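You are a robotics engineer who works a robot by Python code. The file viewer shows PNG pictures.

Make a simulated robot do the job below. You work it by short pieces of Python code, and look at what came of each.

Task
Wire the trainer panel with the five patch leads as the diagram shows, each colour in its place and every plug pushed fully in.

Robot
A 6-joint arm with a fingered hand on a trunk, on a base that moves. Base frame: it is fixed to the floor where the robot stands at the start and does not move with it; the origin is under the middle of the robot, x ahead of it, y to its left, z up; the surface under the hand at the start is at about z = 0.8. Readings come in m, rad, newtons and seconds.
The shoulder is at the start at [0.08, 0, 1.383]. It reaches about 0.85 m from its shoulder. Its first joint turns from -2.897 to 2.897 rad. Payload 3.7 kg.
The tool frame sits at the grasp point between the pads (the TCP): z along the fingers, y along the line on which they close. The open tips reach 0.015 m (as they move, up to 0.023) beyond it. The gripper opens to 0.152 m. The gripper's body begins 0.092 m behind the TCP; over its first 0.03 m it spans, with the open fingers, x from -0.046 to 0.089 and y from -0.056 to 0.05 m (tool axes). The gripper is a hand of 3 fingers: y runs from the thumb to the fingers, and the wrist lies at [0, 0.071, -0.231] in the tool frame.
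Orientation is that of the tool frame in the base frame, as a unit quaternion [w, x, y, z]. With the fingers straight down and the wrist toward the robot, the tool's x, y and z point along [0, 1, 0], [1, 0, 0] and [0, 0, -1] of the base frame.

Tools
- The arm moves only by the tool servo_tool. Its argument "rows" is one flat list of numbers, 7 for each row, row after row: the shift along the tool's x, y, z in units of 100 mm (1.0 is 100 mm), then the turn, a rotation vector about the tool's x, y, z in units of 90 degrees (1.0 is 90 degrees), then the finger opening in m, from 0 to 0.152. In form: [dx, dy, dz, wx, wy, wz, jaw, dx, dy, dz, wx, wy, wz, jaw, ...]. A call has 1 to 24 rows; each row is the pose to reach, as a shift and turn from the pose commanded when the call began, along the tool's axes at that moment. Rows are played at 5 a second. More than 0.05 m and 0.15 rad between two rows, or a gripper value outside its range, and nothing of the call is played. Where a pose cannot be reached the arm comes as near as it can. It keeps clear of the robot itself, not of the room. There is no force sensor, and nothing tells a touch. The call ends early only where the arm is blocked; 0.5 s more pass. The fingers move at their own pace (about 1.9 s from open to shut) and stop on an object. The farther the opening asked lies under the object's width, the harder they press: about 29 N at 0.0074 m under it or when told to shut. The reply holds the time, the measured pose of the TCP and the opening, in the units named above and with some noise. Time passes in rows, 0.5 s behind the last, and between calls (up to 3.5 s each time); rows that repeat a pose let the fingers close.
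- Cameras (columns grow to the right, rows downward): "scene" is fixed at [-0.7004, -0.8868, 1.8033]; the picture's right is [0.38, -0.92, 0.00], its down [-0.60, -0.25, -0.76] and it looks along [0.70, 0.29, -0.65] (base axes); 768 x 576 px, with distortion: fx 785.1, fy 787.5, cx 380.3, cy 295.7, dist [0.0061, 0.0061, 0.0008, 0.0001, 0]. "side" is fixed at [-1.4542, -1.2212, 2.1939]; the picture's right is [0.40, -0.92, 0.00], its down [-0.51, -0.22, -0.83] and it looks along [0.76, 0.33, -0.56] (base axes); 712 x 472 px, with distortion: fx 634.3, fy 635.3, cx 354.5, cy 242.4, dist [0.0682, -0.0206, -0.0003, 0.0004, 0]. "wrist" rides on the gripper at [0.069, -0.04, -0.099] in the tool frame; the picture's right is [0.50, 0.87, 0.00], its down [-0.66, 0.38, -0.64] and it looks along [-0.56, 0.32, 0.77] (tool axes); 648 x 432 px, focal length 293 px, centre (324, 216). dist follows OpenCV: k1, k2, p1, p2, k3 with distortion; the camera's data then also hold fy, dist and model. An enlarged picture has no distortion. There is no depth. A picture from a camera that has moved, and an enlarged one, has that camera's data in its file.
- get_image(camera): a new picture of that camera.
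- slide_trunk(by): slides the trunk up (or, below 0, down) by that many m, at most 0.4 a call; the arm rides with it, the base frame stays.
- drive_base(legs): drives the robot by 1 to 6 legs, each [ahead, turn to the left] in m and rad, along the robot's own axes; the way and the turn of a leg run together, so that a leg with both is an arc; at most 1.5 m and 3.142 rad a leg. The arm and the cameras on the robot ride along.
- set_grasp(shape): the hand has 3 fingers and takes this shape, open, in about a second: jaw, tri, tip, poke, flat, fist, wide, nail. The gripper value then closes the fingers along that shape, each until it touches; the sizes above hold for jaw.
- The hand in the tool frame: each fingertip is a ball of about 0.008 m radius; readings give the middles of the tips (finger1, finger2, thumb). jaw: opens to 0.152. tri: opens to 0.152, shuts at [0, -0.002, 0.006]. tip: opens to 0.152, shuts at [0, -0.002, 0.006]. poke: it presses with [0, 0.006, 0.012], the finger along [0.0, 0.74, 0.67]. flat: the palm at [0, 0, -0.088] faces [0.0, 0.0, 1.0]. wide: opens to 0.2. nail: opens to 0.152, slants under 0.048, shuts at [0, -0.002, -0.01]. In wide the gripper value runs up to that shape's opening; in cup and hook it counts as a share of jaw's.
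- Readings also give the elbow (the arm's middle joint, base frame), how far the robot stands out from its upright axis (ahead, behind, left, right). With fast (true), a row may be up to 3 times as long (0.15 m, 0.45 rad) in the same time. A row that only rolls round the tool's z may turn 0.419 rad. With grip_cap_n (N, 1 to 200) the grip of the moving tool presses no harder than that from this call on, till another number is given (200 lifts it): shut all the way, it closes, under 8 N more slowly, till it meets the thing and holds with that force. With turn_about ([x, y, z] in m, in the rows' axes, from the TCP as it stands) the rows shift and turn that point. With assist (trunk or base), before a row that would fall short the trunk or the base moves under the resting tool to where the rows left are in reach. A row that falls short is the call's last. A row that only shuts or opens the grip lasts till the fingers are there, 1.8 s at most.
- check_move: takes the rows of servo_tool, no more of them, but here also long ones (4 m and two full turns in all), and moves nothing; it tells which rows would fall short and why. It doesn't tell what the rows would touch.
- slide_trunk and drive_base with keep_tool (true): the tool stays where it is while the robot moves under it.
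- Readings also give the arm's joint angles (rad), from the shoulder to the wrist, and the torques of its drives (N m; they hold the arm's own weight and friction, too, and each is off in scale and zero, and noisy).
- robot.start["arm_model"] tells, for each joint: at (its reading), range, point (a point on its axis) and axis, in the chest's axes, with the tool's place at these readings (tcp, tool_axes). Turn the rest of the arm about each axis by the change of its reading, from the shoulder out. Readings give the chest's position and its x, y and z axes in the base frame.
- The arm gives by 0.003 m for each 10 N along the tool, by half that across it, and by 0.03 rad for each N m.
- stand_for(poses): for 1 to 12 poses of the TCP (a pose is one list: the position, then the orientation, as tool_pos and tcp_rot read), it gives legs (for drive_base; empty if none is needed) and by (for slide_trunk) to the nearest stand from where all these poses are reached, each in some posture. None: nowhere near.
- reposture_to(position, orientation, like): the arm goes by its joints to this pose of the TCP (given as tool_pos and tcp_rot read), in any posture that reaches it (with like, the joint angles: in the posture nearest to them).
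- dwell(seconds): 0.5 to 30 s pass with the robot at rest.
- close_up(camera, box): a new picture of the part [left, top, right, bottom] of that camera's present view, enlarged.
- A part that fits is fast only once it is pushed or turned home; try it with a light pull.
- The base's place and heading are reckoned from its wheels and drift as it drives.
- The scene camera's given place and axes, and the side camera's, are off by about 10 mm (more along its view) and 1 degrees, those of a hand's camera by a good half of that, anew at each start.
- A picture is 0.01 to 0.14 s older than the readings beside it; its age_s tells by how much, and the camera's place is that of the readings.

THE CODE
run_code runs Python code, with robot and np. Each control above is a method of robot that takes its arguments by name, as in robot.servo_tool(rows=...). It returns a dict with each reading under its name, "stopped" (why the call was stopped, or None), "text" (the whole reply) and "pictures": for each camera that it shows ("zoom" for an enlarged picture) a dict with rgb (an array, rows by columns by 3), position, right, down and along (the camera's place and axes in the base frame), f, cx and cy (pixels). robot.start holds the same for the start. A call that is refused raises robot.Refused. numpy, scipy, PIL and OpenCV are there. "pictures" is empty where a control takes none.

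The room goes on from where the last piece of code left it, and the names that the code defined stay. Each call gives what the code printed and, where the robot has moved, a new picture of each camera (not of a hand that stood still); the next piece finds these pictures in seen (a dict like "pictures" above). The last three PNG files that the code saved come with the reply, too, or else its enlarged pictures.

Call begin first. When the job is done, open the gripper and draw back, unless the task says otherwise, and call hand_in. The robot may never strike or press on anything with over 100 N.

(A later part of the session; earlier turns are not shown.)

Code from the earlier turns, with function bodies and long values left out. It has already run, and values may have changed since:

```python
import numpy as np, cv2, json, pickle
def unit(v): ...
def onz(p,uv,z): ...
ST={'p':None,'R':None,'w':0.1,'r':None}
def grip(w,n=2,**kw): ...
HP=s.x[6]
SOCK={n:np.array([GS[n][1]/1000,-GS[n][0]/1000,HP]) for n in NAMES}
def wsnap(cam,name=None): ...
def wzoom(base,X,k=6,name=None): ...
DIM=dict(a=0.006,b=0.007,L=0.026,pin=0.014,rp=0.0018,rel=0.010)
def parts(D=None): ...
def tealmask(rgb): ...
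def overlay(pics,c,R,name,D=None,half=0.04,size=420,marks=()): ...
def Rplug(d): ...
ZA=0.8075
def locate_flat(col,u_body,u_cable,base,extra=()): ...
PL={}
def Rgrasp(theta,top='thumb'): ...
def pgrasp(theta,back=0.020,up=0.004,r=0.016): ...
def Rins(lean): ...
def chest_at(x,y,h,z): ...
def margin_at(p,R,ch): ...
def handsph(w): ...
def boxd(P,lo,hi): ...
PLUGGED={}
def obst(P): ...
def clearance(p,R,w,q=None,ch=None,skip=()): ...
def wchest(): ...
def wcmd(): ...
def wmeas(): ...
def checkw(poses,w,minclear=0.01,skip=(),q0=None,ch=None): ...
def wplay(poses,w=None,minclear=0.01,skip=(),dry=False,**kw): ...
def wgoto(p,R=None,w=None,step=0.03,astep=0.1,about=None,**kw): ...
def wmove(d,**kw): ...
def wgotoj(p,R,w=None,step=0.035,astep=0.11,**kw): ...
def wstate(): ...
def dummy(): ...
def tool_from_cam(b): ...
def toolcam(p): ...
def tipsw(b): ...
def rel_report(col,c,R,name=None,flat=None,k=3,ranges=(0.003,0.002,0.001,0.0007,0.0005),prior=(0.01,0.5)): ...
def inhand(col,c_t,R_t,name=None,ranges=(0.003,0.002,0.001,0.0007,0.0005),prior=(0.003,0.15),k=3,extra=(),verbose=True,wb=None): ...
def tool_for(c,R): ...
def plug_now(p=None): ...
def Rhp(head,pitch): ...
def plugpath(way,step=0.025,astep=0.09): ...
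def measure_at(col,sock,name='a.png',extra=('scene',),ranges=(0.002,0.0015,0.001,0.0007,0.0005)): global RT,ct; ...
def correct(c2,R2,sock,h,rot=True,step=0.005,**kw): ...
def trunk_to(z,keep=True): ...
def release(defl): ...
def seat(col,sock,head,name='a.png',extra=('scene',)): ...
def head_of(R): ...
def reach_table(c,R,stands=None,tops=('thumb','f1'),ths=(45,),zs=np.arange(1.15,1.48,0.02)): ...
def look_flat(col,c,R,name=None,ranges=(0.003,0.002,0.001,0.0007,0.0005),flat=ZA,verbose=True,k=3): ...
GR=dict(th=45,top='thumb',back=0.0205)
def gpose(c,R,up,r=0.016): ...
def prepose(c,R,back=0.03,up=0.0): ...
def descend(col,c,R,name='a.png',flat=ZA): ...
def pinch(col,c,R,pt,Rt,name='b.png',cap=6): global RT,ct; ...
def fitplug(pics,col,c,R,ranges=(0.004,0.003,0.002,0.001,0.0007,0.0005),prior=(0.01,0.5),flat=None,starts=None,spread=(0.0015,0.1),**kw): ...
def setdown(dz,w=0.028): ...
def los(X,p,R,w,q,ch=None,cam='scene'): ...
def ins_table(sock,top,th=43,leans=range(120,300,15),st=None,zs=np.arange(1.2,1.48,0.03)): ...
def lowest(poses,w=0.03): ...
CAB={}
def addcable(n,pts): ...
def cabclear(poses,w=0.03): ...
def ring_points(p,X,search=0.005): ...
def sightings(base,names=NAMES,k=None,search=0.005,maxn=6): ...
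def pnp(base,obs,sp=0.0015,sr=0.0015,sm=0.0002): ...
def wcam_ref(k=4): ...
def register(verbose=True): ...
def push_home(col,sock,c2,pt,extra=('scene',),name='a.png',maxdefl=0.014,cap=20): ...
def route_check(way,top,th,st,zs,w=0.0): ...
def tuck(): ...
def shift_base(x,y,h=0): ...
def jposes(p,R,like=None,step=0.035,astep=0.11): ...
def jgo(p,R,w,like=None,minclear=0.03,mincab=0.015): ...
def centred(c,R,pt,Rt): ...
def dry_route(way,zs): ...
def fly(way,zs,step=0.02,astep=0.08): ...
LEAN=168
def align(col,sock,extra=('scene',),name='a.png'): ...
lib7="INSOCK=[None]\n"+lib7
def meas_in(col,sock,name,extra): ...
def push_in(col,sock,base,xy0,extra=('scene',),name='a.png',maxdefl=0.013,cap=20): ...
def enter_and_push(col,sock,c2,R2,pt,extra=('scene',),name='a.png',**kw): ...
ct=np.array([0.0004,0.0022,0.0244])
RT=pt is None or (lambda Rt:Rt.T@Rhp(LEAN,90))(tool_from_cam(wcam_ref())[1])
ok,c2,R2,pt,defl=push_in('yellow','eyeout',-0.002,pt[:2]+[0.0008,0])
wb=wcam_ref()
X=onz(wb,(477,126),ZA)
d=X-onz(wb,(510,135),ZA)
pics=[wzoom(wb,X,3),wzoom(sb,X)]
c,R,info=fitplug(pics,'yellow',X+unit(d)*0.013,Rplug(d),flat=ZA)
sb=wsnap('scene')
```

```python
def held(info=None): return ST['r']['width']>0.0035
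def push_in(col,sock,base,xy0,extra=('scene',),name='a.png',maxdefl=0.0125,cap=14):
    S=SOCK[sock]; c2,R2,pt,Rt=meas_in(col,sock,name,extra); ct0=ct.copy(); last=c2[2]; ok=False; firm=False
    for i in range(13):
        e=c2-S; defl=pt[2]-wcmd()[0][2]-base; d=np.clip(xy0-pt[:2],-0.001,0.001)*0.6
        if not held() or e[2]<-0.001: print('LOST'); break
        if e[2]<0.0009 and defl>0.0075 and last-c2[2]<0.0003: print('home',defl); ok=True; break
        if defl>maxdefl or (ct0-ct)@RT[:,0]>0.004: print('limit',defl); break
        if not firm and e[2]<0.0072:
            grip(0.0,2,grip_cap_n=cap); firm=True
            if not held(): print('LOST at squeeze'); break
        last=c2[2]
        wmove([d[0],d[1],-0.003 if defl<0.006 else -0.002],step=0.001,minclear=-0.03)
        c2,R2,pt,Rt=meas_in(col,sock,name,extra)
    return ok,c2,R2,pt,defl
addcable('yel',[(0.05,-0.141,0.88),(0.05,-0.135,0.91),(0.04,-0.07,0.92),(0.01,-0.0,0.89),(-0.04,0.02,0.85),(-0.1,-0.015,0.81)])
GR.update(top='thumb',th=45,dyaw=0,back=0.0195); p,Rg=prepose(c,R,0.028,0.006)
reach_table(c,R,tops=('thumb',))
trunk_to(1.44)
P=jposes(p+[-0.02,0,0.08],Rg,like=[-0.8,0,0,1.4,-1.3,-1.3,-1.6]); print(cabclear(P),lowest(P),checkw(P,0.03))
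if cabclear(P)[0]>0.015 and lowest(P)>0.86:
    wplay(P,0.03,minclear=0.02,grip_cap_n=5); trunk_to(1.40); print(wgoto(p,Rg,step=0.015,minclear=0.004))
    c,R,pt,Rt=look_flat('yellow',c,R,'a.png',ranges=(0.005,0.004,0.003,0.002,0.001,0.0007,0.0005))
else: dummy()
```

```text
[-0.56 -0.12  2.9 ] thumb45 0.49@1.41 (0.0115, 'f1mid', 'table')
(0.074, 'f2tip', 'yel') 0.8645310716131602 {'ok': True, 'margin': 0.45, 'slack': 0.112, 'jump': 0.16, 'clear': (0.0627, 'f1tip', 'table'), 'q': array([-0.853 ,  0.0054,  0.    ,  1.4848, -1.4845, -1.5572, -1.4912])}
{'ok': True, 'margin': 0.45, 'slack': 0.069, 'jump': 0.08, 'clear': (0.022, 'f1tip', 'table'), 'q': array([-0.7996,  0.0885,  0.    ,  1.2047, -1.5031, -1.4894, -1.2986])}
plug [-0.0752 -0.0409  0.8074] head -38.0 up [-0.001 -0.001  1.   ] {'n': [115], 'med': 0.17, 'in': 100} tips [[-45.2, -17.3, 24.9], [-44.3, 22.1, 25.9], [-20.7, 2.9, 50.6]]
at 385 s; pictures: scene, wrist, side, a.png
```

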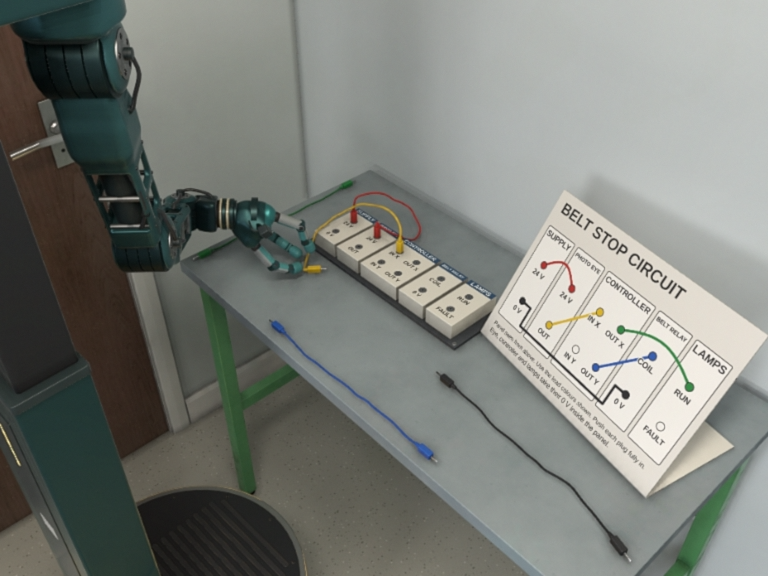

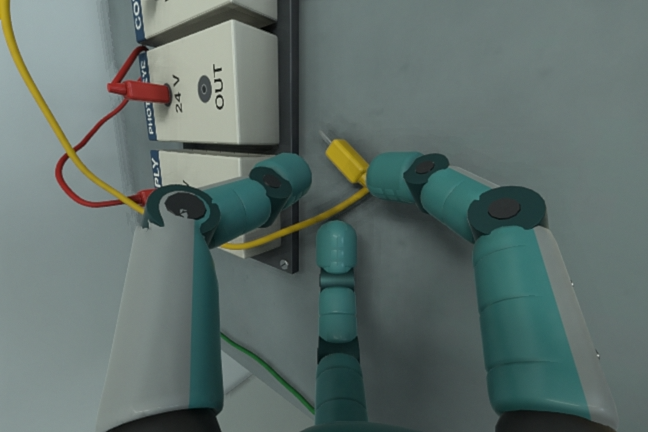

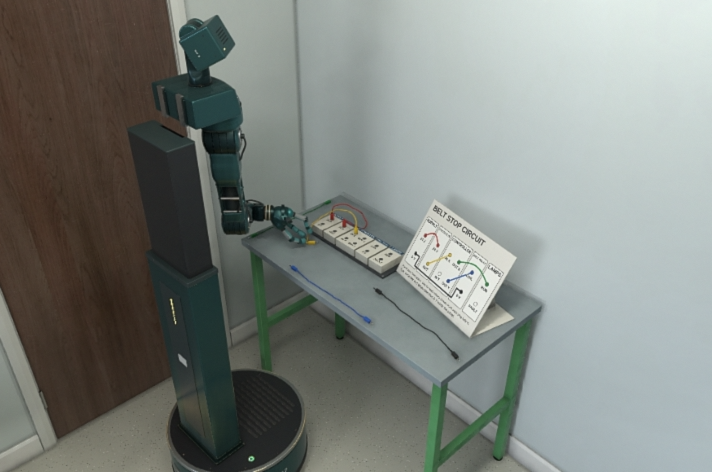

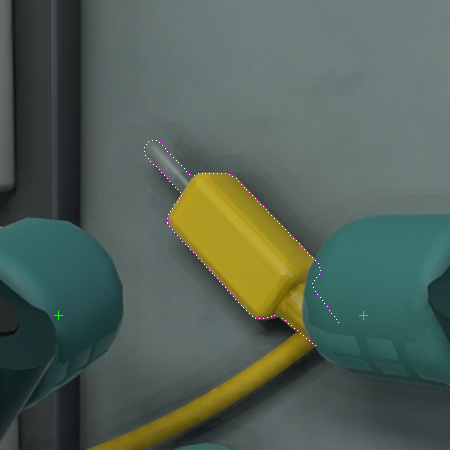

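```python
GR['back']=0.0185; off=pt-wcmd()[0]
p,Rg=gpose(c,R,0.026); wgoto(p-off+R[:,0]*0.003,Rg,w=0.026,step=0.01,minclear=0.002)
p,Rg=gpose(c,R,0.014); wgoto(p-off+R[:,0]*0.003,Rg,step=0.004,minclear=0.002,skip=('tip','dip'))
c,R,pt,Rt=descend('yellow',c,R); wstate()
```

```text
plug [-0.0756 -0.041   0.8077] head -38.0 up [ 0.    -0.002  1.   ] {'n': [123], 'med': 0.29, 'in': 92} tips [[-18.2, -17.3, 12.4], [-18.7, 17.5, 12.2], [5.0, -0.3, 36.2]]
plug [-0.0753 -0.0406  0.8079] head -36.7 up [ 0.    -0.001  1.   ] {'n': [124], 'med': 0.3, 'in': 88} tips [[-20.3, -17.5, 11.6], [-20.0, 17.3, 11.5], [3.3, -1.1, 35.5]]
plug [-0.0772 -0.0397  0.8079] head -35.9 up [-0.    -0.001  1.   ] {'n': [137], 'med': 0.28, 'in': 106} tips [[-21.0, -17.0, 3.8], [-20.8, 17.8, 3.6], [2.6, -0.5, 27.6]]
t 389.0 p [-0.0911 -0.0306  0.8228] w 0.0269 tips [[0.0176, 0.0112, 0.0056], [-0.0172, 0.0115, 0.0054], [0.0008, -0.0222, 0.0054]] q [-0.74, 0.12, 0.0, 1.058, -1.548, -1.41, -1.189] chest z 1.4015
at 389 s; pictures: scene, wrist, side, a.png
```

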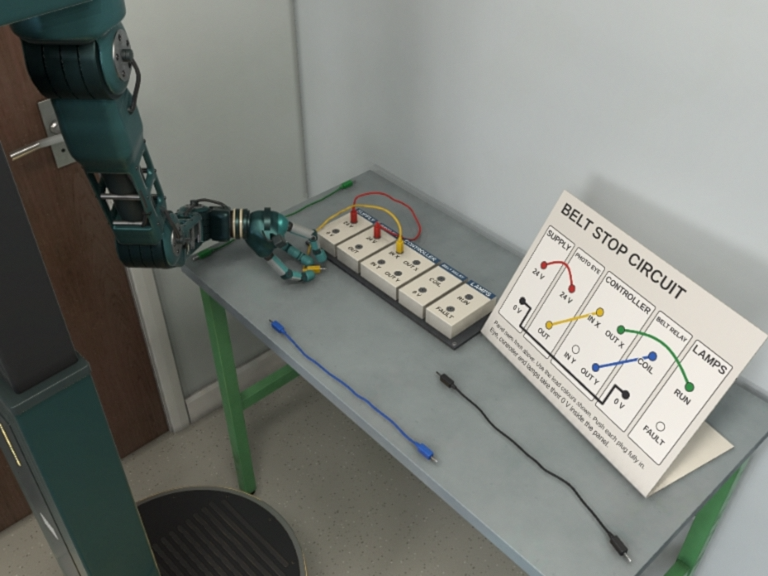

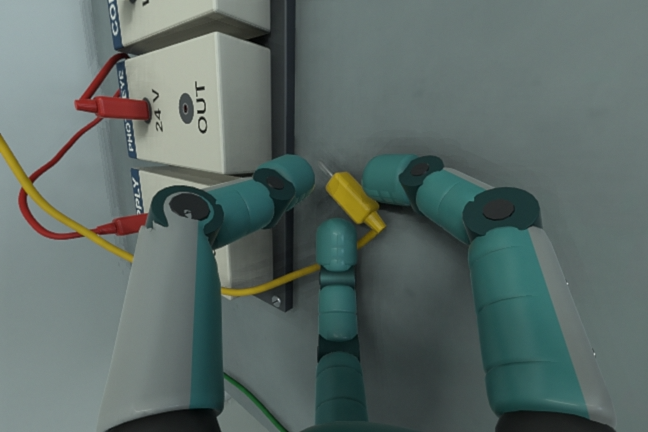

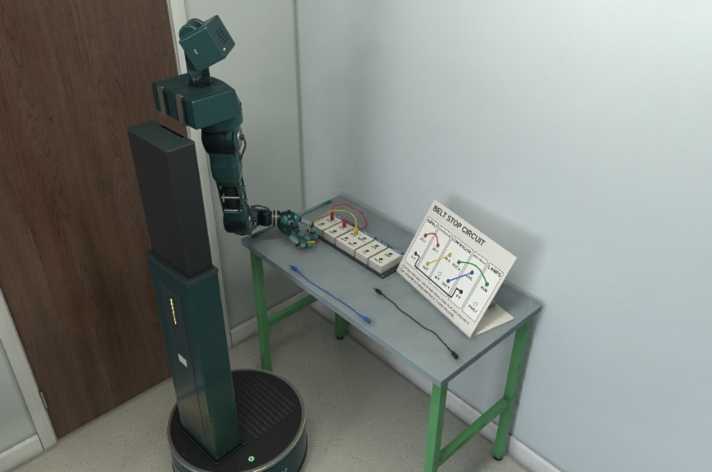

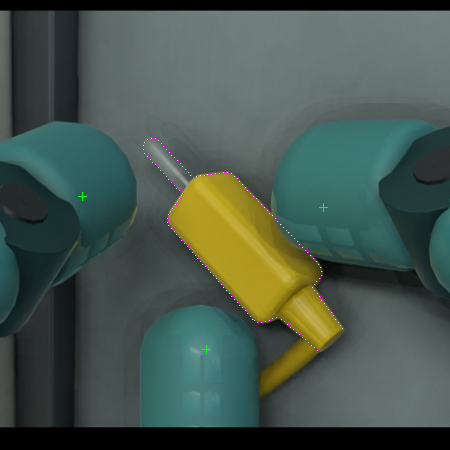

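```python
GR['back']=0.0195
pinch('yellow',c,R,pt,Rt,cap=7); grip(0.0,2,grip_cap_n=8); wstate()
del CAB['yel']; S=SOCK['eyeout']; LEAN=-172
way=[([-0.07,-0.05,0.88],Rhp(-45,15)),([-0.03,-0.07,0.93],Rhp(-70,40)),([0.02,-0.09,0.96],Rhp(-120,80)),([0.07,-0.10,0.96],Rhp(-172,90)),(S+[0,0,0.07],Rhp(LEAN,90)),(S+[0,0,0.023],Rhp(LEAN,90)),(S+[0,0,-0.01],Rhp(LEAN,90))]; zs=[1.42,1.47,1.47,1.47,1.47,1.45,1.45]
dry_route(way,zs)
```

```text
plug [-0.077  -0.0354  0.8082] head -24.2 up [-0. -0.  1.] {'n': [77], 'med': 0.25, 'in': 69} tips [[-19.1, -13.8, 2.0], [-14.6, 14.2, 2.4], [0.8, -3.1, 20.5]]
in hand c [-1.7 -1.5 18.8] ax [-0.1757 -0.613   0.7703] tilt from z 39.6 tip [ -4.2 -10.3  29.9] {'n': [34], 'med': 0.43, 'in': 28} w 0.0032
  tips in plug frame mm [[-18.3, -10.7, 0.7], [-12.7, 13.4, 1.5], [-11.1, -0.5, 9.7]]
t 394.2 p [-0.0924 -0.0298  0.8327] w 0.0031 tips [[0.012, 0.0074, 0.0053], [-0.0127, 0.0072, 0.0068], [0.0001, -0.0023, 0.0042]] q [-0.742, 0.086, 0.0, 1.147, -1.543, -1.398, -1.246] chest z 1.4015
[-0.07 -0.05  0.88] 1.42 m 0.38 sl 0.048 j 0.07 (0.0267, 'f2mid', 'table') [-0.6  0.2  0.   1.3 -1.3 -1.6 -1.5] (0.107, 'f2dip', 'red')
[-0.03 -0.07  0.93] 1.47 m 0.25 sl 0.039 j 0.06 (0.059, 'f2mid', 'panel') [-0.3  0.5  0.   1.  -0.9 -1.8 -1.5] (0.078, 'f2mid', 'red')
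[ 0.02 -0.09  0.96] 1.47 m 0.09 sl 0.044 j 0.06 (0.0877, 'f2mid', 'plug_sup24') [ 0.1  0.6  0.   1.  -0.1 -1.9 -1.1] (0.078, 'f2mid', 'red')
[ 0.07 -0.1   0.96] 1.47 m 0.08 sl 0.046 j 0.08 (0.088, 'thmid', 'plug_eye24') [ 0.1  0.5  0.   1.3  0.2 -1.8 -0.1] (0.083, 'thtip', 'red')
[ 0.   -0.07  0.91] 1.47 m 0.2 sl 0.079 j 0.05 (0.0764, 'thmid', 'panel') [ 0.1  0.2  0.   1.5  0.2 -1.8 -0.1] (0.061, 'f2tip', 'red')
[ 0.   -0.07  0.87] 1.45 m 0.18 sl 0.092 j 0.06 (0.033, 'thmid', 'panel') [ 0.1  0.2  0.   1.4  0.2 -1.7 -0.1] (0.042, 'f2tip', 'red')
[ 0.   -0.07  0.83] 1.45 m 0.36 sl 0.07 j 0.08 (0.0128, 'thmid', 'panel') [ 0.1  0.3  0.   1.2  0.2 -1.5 -0.1] (0.042, 'f2tip', 'red')
at 394 s; pictures: scene, wrist, side, b.png
```

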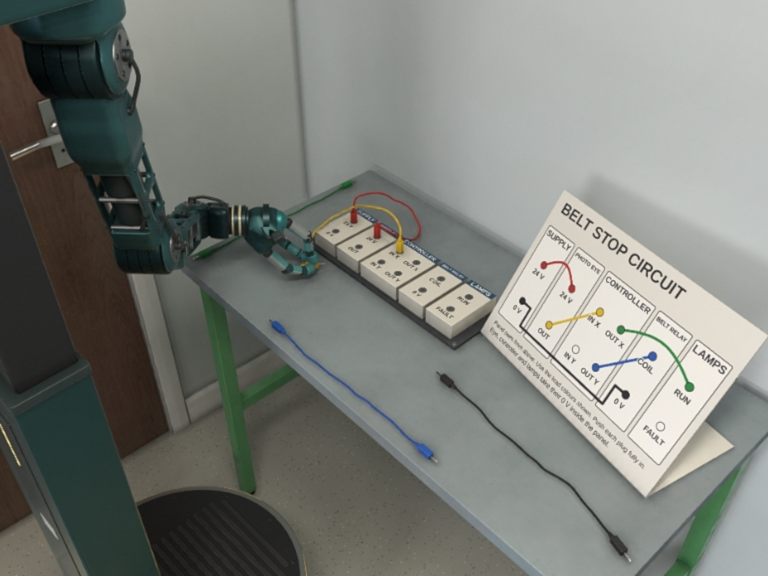

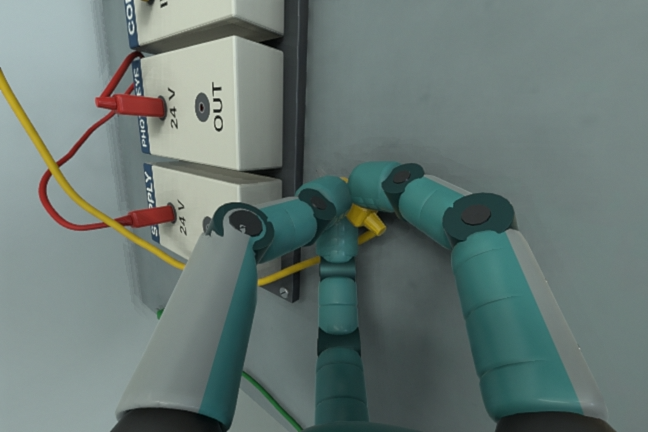

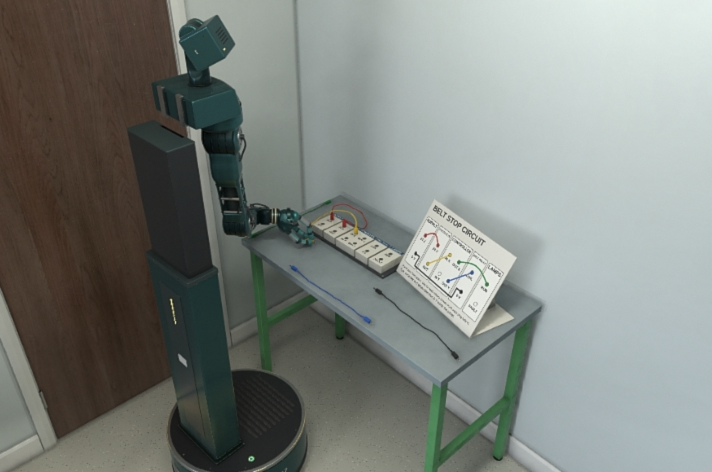

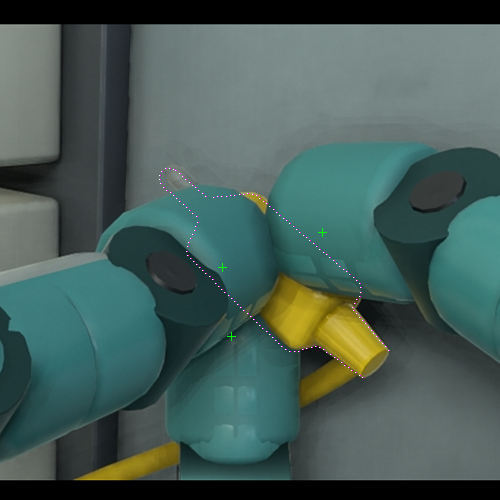

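```python
pc,Rc=plug_now(); print(pc,Rc[:,0],Rc[:,2])
reach_table(np.array([-0.16,-0.31,ZA]),Rhp(-90,0))
way=[([-0.12,-0.06,0.86],Rhp(-40,3)),([-0.17,-0.14,0.87],Rhp(-65,3)),([-0.175,-0.23,0.845],Rhp(-83,2)),([-0.16,-0.315,0.822],Rhp(-88,0))]; zs=[1.42,1.42,1.42,1.39]
if dry_route(way,zs): fly(way,zs)
ct,RT=inhand('yellow',ct,RT,'a.png',prior=(0.0015,0.12)); print(plug_now()); sb=wsnap('scene'); z=wzoom(sb,[-0.08,-0.2,0.83],3,'b.png')
```

```text
[-0.0774 -0.0401  0.8226] [ 0.8954 -0.4311 -0.1113] [ 0.1196 -0.0078  0.9928]
[-0.56 -0.12  2.9 ] thumb45 0.27@1.41 (0.0115, 'f2mid', 'table') | f145 0.63@1.37 (0.0115, 'thmid', 'table')
[-0.12 -0.06  0.86] 1.42 m 0.29 sl 0.048 j 0.09 (0.0267, 'f2mid', 'table') [-0.8  0.1  0.   1.2 -1.5 -1.7 -1.2] (0.128, 'thmid', 'red')
[-0.17 -0.14  0.87] 1.42 m 0.02 sl 0.065 j 0.05 (0.0595, 'f1mid', 'table') [-0.6  0.1  0.   1.2 -1.4 -2.  -1.2] (0.163, 'f2dip', 'red')
[-0.18 -0.23  0.84] 1.42 m 0.02 sl 0.036 j 0.07 (0.0435, 'f1mid', 'table') [-0.3  0.2  0.   0.9 -1.4 -2.  -1. ] (0.18, 'f2pip', 'red')
[-0.16 -0.32  0.82] 1.39 m 0.02 sl 0.027 j 0.08 (0.0185, 'f1mid', 'table') [-0.1  0.3  0.   0.8 -1.5 -1.8 -1. ] (0.137, 'wrist', 'red')
Traceback (most recent call last):
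  File "code87", line 5, in <module>
    if dry_route(way,zs): fly(way,zs)
                          ~~~^^^^^^^^
  File "code69", line 17, in fly
    trunk_to(zs[i]); wplay(plugpath(way[i:j],step,astep),skip=('tip','dip'),minclear=0.002); i=j
                     ~~~~~^^^^^^^^^^^^^^^^^^^^^^^^^^^^^^^^^^^^^^^^^^^^^^^^^^^^^^^^^^^^^^^^^
RuntimeError: path {'ok': False, 'margin': 0.02, 'slack': 0.037, 'jump': 0.08, 'clear': (0.0349, 'f1mid', 'table'), 'q': array([-0.3317,  0.2089,  0.    ,  0.9458, -1.3644, -1.9606, -1.0518])}
at 395 s; pictures: scene, wrist, side
```

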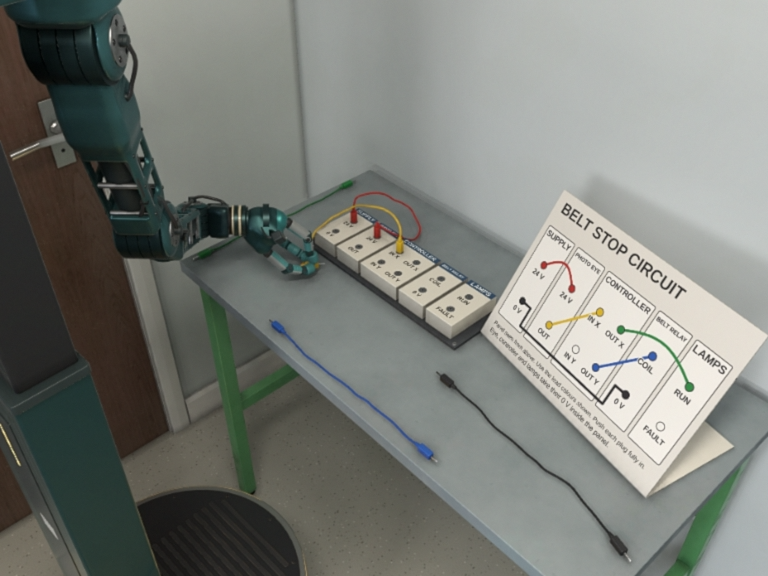

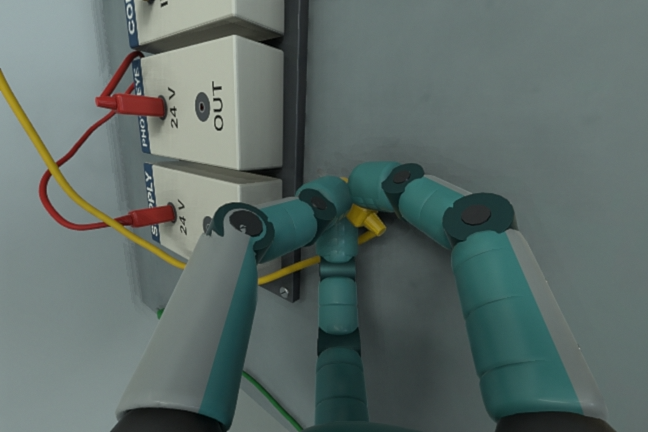

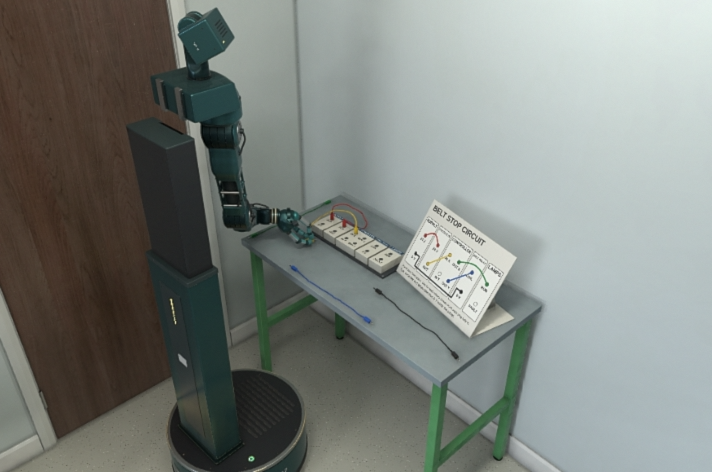

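```python
def Rp_for(head): return Rhp(head,0)@Rgrasp(45)@RT
way=[([-0.12,-0.06,0.86],Rp_for(-45)),([-0.17,-0.14,0.87],Rp_for(-62)),([-0.175,-0.23,0.845],Rp_for(-80)),([-0.16,-0.315,0.8225],Rp_for(-97))]; zs=[1.43,1.43,1.43,1.39]
if dry_route(way,zs): fly(way,zs)
ct,RT=inhand('yellow',ct,RT,'a.png',prior=(0.0015,0.12)); print(plug_now()); sb=wsnap('scene'); z=wzoom(sb,[-0.08,-0.2,0.83],3,'b.png')
```

```text
[-0.12 -0.06  0.86] 1.43 m 0.41 sl 0.04 j 0.08 (0.0267, 'f2mid', 'table') [-0.8  0.   0.   1.3 -1.5 -1.6 -1.3] (0.128, 'thmid', 'red')
[-0.17 -0.14  0.87] 1.43 m 0.22 sl 0.075 j 0.04 (0.064, 'f2mid', 'table') [-0.7 -0.   0.   1.4 -1.4 -1.8 -1.3] (0.166, 'f2dip', 'red')
[-0.18 -0.23  0.84] 1.43 m 0.22 sl 0.067 j 0.07 (0.049, 'f2mid', 'table') [-0.4  0.   0.   1.2 -1.4 -1.8 -1.2] (0.194, 'f2pip', 'red')
[-0.16 -0.32  0.82] 1.39 m 0.22 sl 0.047 j 0.1 (0.0265, 'f2mid', 'table') [-0.   0.2  0.   1.  -1.4 -1.7 -1.2] (0.145, 'wrist', 'red')
in hand c [-1.2  0.  20.1] ax [-0.1313 -0.5647  0.8148] tilt from z 35.4 tip [-3.1 -8.  31.8] {'n': [56], 'med': 0.18, 'in': 51} w 0.0033
  tips in plug frame mm [[-18.0, -10.7, 3.2], [-13.4, 13.5, 0.8], [-13.3, 1.3, 10.0]]
(array([-0.1605, -0.3147,  0.8205]), array([[ 0.0114,  0.9957, -0.0921],
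       [-0.9842, -0.0051, -0.1771],
       [-0.1768,  0.0927,  0.9799]]))
at 402 s; pictures: scene, wrist, side, a.png, b.png
```

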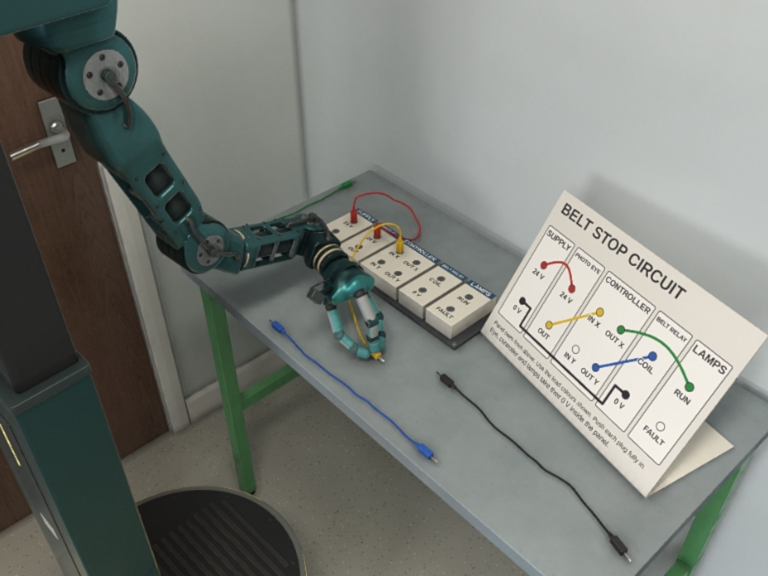

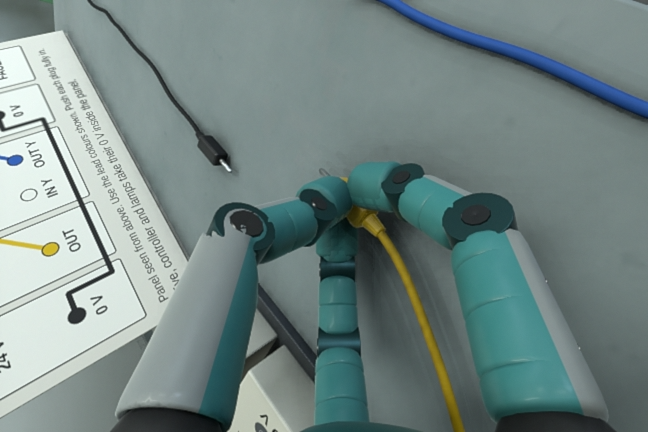

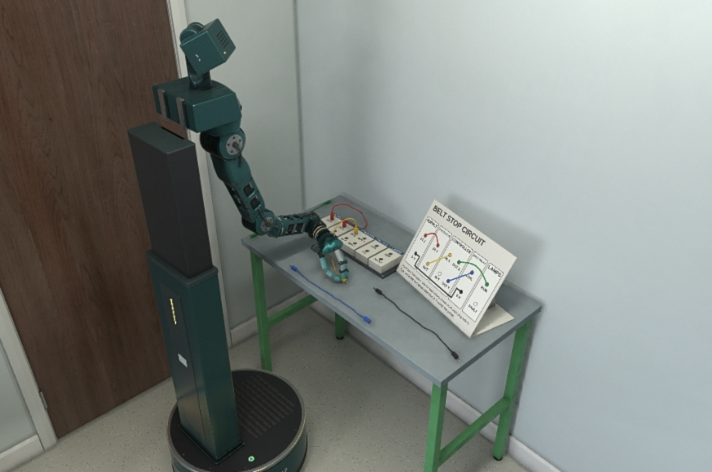

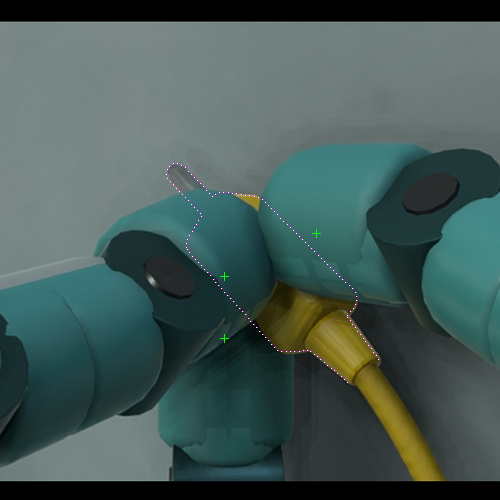

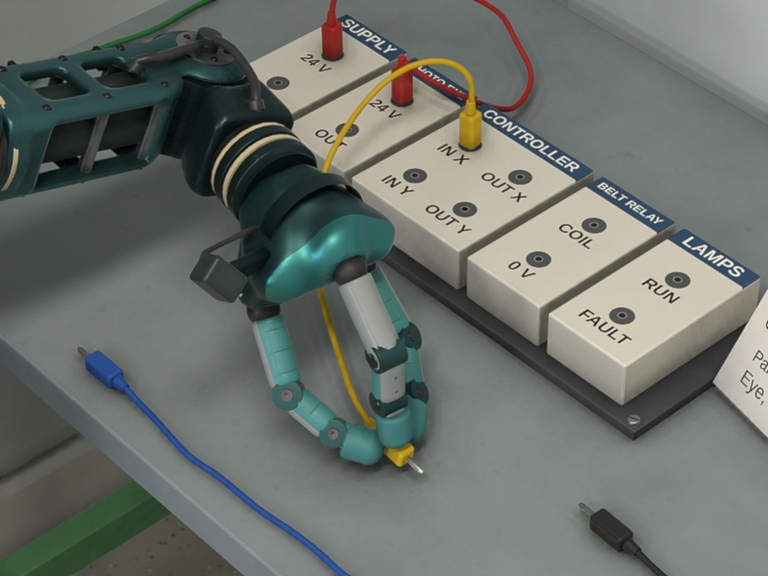

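```python
wmove([0,0,-0.012],step=0.004,skip=('table',),minclear=-0.003); c,R=plug_now()
p0,R0=wcmd(); wplay([(p0+np.array([0,0,a]),R0) for a in (0.001,0.002,0.004,0.010,0.014)],[0.018,0.022,0.028,0.028,0.028],skip=('table',),minclear=-0.003,grip_cap_n=3)
c=np.r_[c[:2],ZA]; R=Rhp(head_of(R),0)
c,R,pt,Rt=look_flat('yellow',c,R,'b.png',ranges=(0.005,0.004,0.003,0.002,0.001,0.0007,0.0005))
GR.update(top='thumb',th=45,dyaw=0,back=0.0205)
c,R,pt,Rt=descend('yellow',c,R)
```

```text
plug [-0.1616 -0.3134  0.8074] head -92.8 up [-0.001 -0.     1.   ] {'n': [123], 'med': 0.36, 'in': 99} tips [[-20.1, -18.1, 14.2], [-16.8, 19.6, 13.5], [4.4, -1.0, 37.7]]
plug [-0.1617 -0.3134  0.8074] head -93.0 up [-0.001 -0.001  1.   ] {'n': [124], 'med': 0.36, 'in': 93} tips [[-20.0, -18.0, 14.2], [-16.8, 19.6, 13.5], [4.4, -0.9, 37.7]]
plug [-0.1624 -0.3134  0.8076] head -92.7 up [-0.001 -0.001  1.   ] {'n': [112], 'med': 0.37, 'in': 94} tips [[-21.6, -15.3, 16.2], [-23.5, 18.5, 15.0], [-1.4, 1.0, 36.4]]
plug [-0.1613 -0.314   0.8074] head -93.2 up [-0.002  0.001  1.   ] {'n': [139], 'med': 0.44, 'in': 115} tips [[-22.2, -18.7, 2.1], [-22.9, 17.6, 1.9], [0.6, 0.4, 24.9]]
at 407 s; pictures: scene, wrist, side, b.png, a.png
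```

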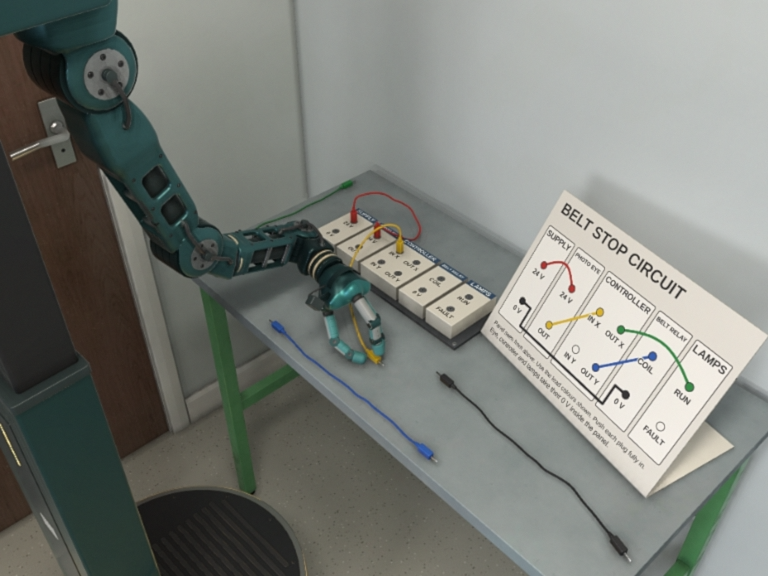

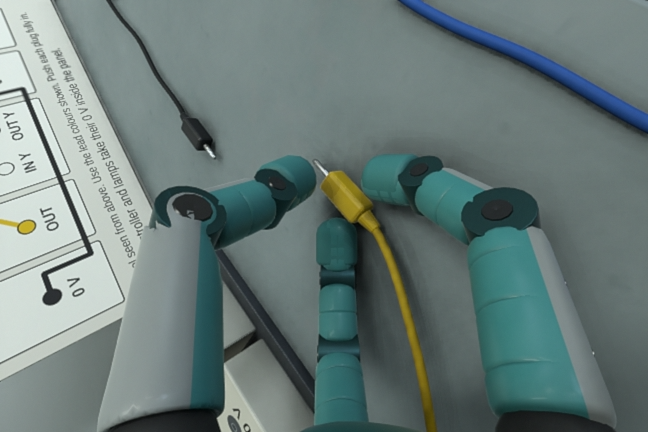

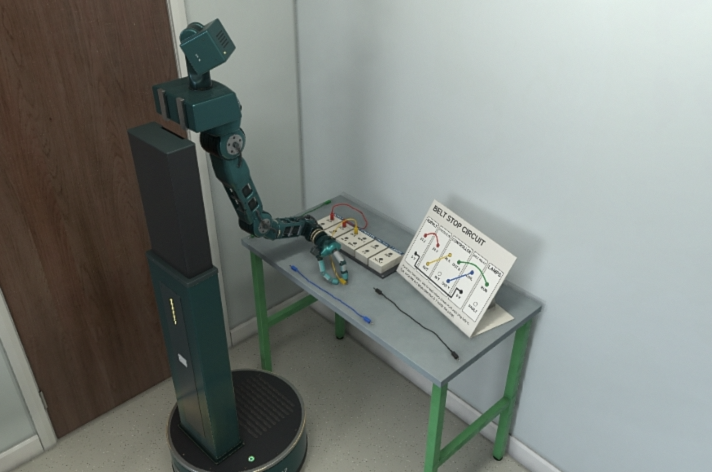

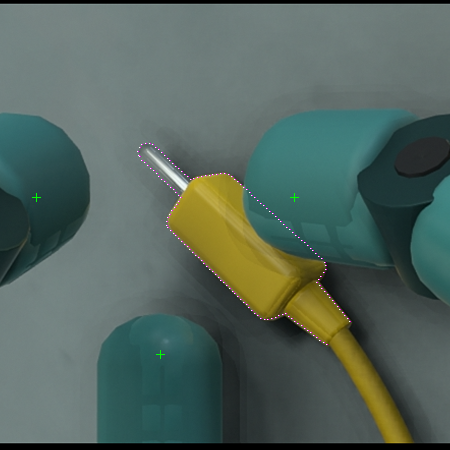

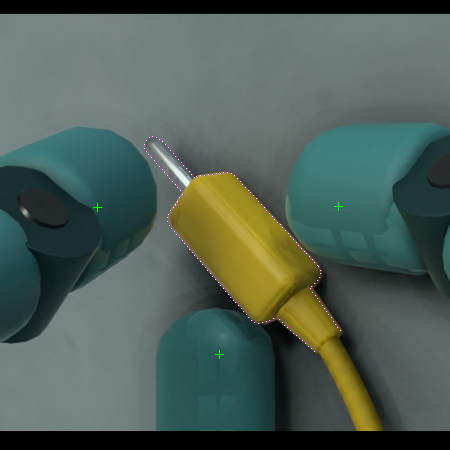

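```python
pinch('yellow',c,R,pt,Rt,cap=7); wstate()
way=[([-0.14,-0.29,0.87],Rhp(-92,15)),([-0.06,-0.22,0.91],Rhp(-105,50)),([0.02,-0.14,0.95],Rhp(-140,88)),([0.08,-0.09,0.96],Rhp(-175,90)),(S+[0,0,0.07],Rhp(LEAN,90)),(S+[0,0,0.023],Rhp(LEAN,90)),(S+[0,0,-0.01],Rhp(LEAN,90))]; zs=[1.41,1.47,1.47,1.47,1.47,1.45,1.45]
if dry_route(way,zs) and abs(RT[0,0])<0.09:
    fly(way[:4],zs[:4]); ct,RT=inhand('yellow',ct,RT,'a.png',prior=(0.0015,0.12))
    sb=wsnap('scene'); z=wzoom(sb,[0.05,-0.08,0.9],3,'c.png')
```

```text
plug [-0.1613 -0.314   0.8078] head -93.0 up [-0.001  0.     1.   ] {'n': [84], 'med': 0.39, 'in': 58} tips [[-19.8, -13.7, 2.8], [-20.6, 15.5, 2.6], [-1.4, -0.0, 20.1]]
in hand c [ 1.2 -5.1 22.1] ax [ 0.0124 -0.6717  0.7407] tilt from z 42.2 tip [  1.4 -14.7  32.7] {'n': [61], 'med': 0.15, 'in': 53} w 0.0057
  tips in plug frame mm [[-19.4, -10.7, 1.6], [-19.6, 13.1, 1.8], [-14.2, 1.0, 11.0]]
t 412.6 p [-0.1615 -0.2946  0.8314] w 0.0057 tips [[0.0117, 0.0069, 0.0067], [-0.0121, 0.0064, 0.0063], [0.0002, -0.0038, 0.0042]] q [-0.063, 0.157, 0.0, 1.098, -1.436, -1.698, -1.237] chest z 1.392
[-0.14 -0.29  0.87] 1.41 m 0.32 sl 0.04 j 0.15 (0.0274, 'f2mid', 'table') [-0.   0.1  0.   1.4 -1.3 -1.7 -1.6] (0.158, 'wrist', 'red')
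[-0.06 -0.22  0.91] 1.47 m 0.26 sl 0.057 j 0.07 (0.0736, 'f2mid', 'panel') [ 0.1  0.4  0.   1.3 -0.7 -1.7 -1.5] (0.157, 'f2dip', 'red')
[ 0.02 -0.14  0.95] 1.47 m 0.18 sl 0.076 j 0.06 (0.0998, 'thmid', 'plug_inx') [ 0.3  0.4  0.   1.4 -0.  -1.8 -0.9] (0.105, 'f1tip', 'red')
[ 0.08 -0.09  0.96] 1.47 m 0.22 sl 0.087 j 0.11 (0.0846, 'thmid', 'plug_eye24') [ 0.   0.5  0.   1.3 -0.  -1.7 -0.1] (0.085, 'thtip', 'red')
[ 0.   -0.07  0.91] 1.47 m 0.27 sl 0.087 j 0.05 (0.0774, 'thmid', 'panel') [-0.   0.2  0.   1.5 -0.  -1.7 -0.1] (0.062, 'thtip', 'red')
[ 0.   -0.07  0.87] 1.45 m 0.23 sl 0.105 j 0.06 (0.0338, 'thmid', 'panel') [-0.   0.2  0.   1.4 -0.  -1.6 -0.1] (0.042, 'f2tip', 'red')
[ 0.   -0.07  0.83] 1.45 m 0.41 sl 0.081 j 0.08 (0.0127, 'thmid', 'panel') [-0.   0.2  0.   1.3 -0.  -1.5 -0.1] (0.042, 'f2tip', 'red')
in hand c [ 0.4 -4.5 22.8] ax [ 0.0204 -0.6837  0.7295] tilt from z 43.2 tip [  0.7 -14.3  33.2] {'n': [74], 'med': 0.19, 'in': 71} w 0.0069
  tips in plug frame mm [[-19.3, -11.5, 3.6], [-20.9, 12.2, 2.8], [-13.6, 0.5, 13.4]]
at 424 s; pictures: scene, wrist, side, b.png, a.png, c.png
```

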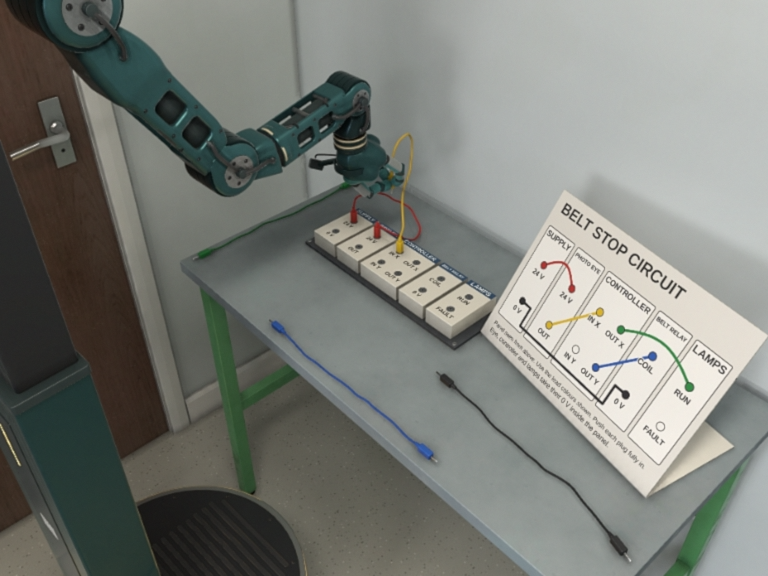

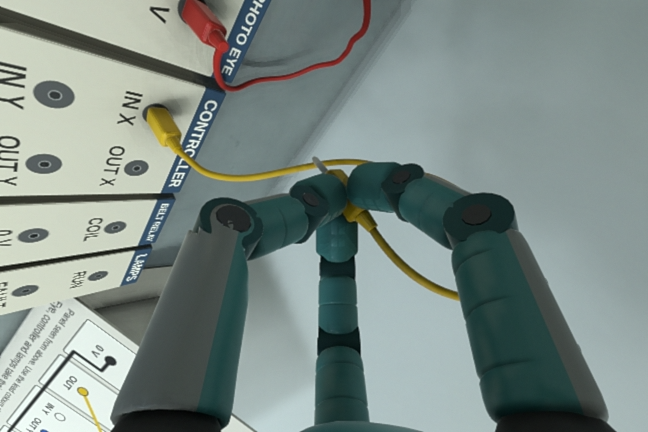

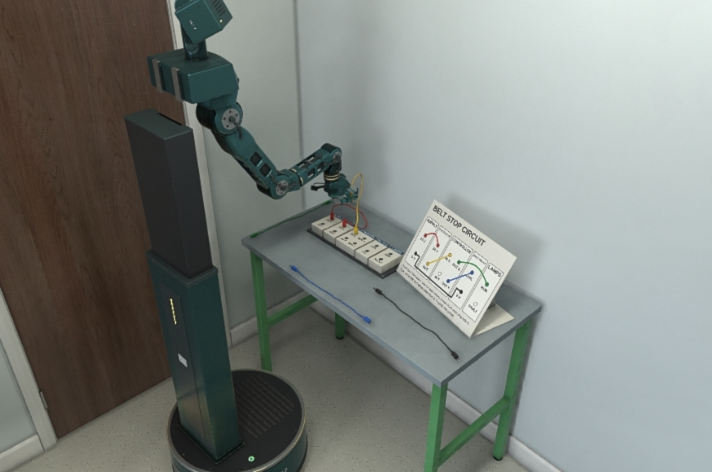

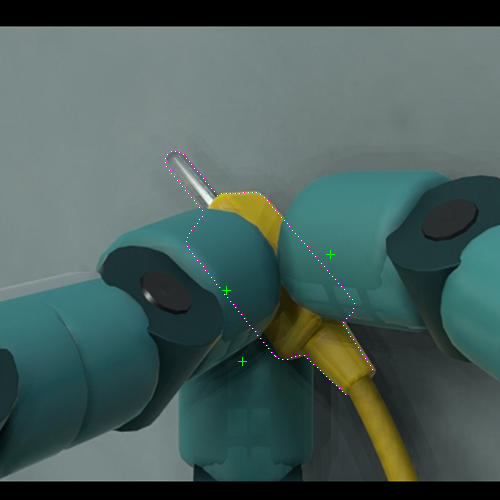

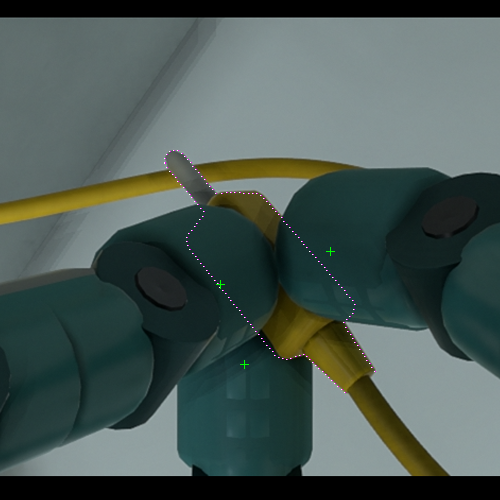

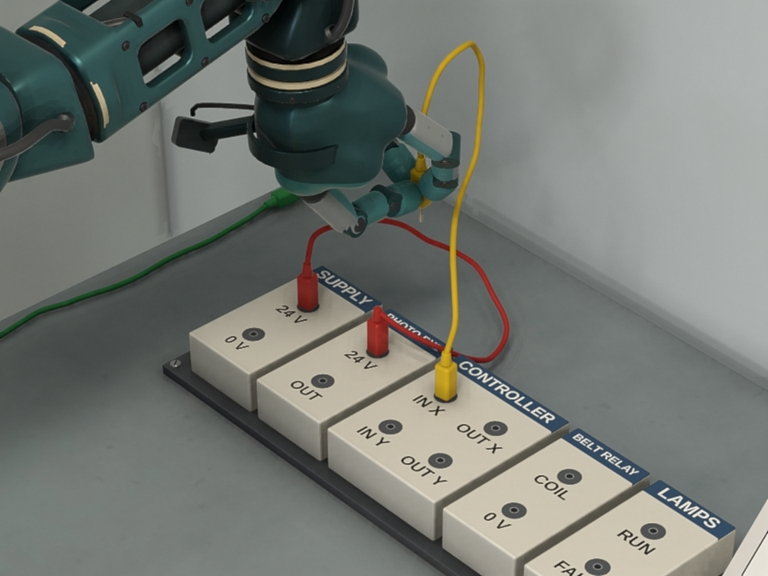

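```python
fly(way[4:6],zs[4:6]); c2,R2,pt,Rt=align('yellow','eyeout')
```

```text
pnp 6 tip-sock [-2.17  2.54  5.24] face-sock [-2.8   2.73 19.53] ax [ 0.0444 -0.013  -0.9989] {'n': [72, 35], 'med': 0.26, 'in': 91} ct [ 0.4 -4.3 22.8] tilt 40.7 tool-cmd [-2.9  2.7 -3.6]
   tq [-0.67, 7.9, 0.73, 3.9, 0.0, 0.07, 0.07] w 0.0069
pnp 6 tip-sock [ 0.98 -0.38  3.89] face-sock [ 1.02 -0.4  18.19] ax [-0.0029  0.0018 -1.    ] {'n': [67, 43], 'med': 0.44, 'in': 87} ct [ 0.6 -4.3 22.6] tilt 40.9 tool-cmd [-1.7  2.1 -2.9]
   tq [0.02, 9.04, 0.23, 3.64, 0.17, 0.21, -0.06] w 0.0069
pnp 6 tip-sock [0.29 0.57 2.94] face-sock [ 0.28  0.39 17.24] ax [ 0.0008  0.0121 -0.9999] {'n': [63, 41], 'med': 0.26, 'in': 79} ct [ 0.8 -4.2 22.8] tilt 40.6 tool-cmd [-2.1  2.6 -2.4]
   tq [-0.45, 8.5, -0.02, 3.19, 0.06, 0.19, 0.01] w 0.0077
at 429 s; pictures: scene, wrist, side, a.png
```

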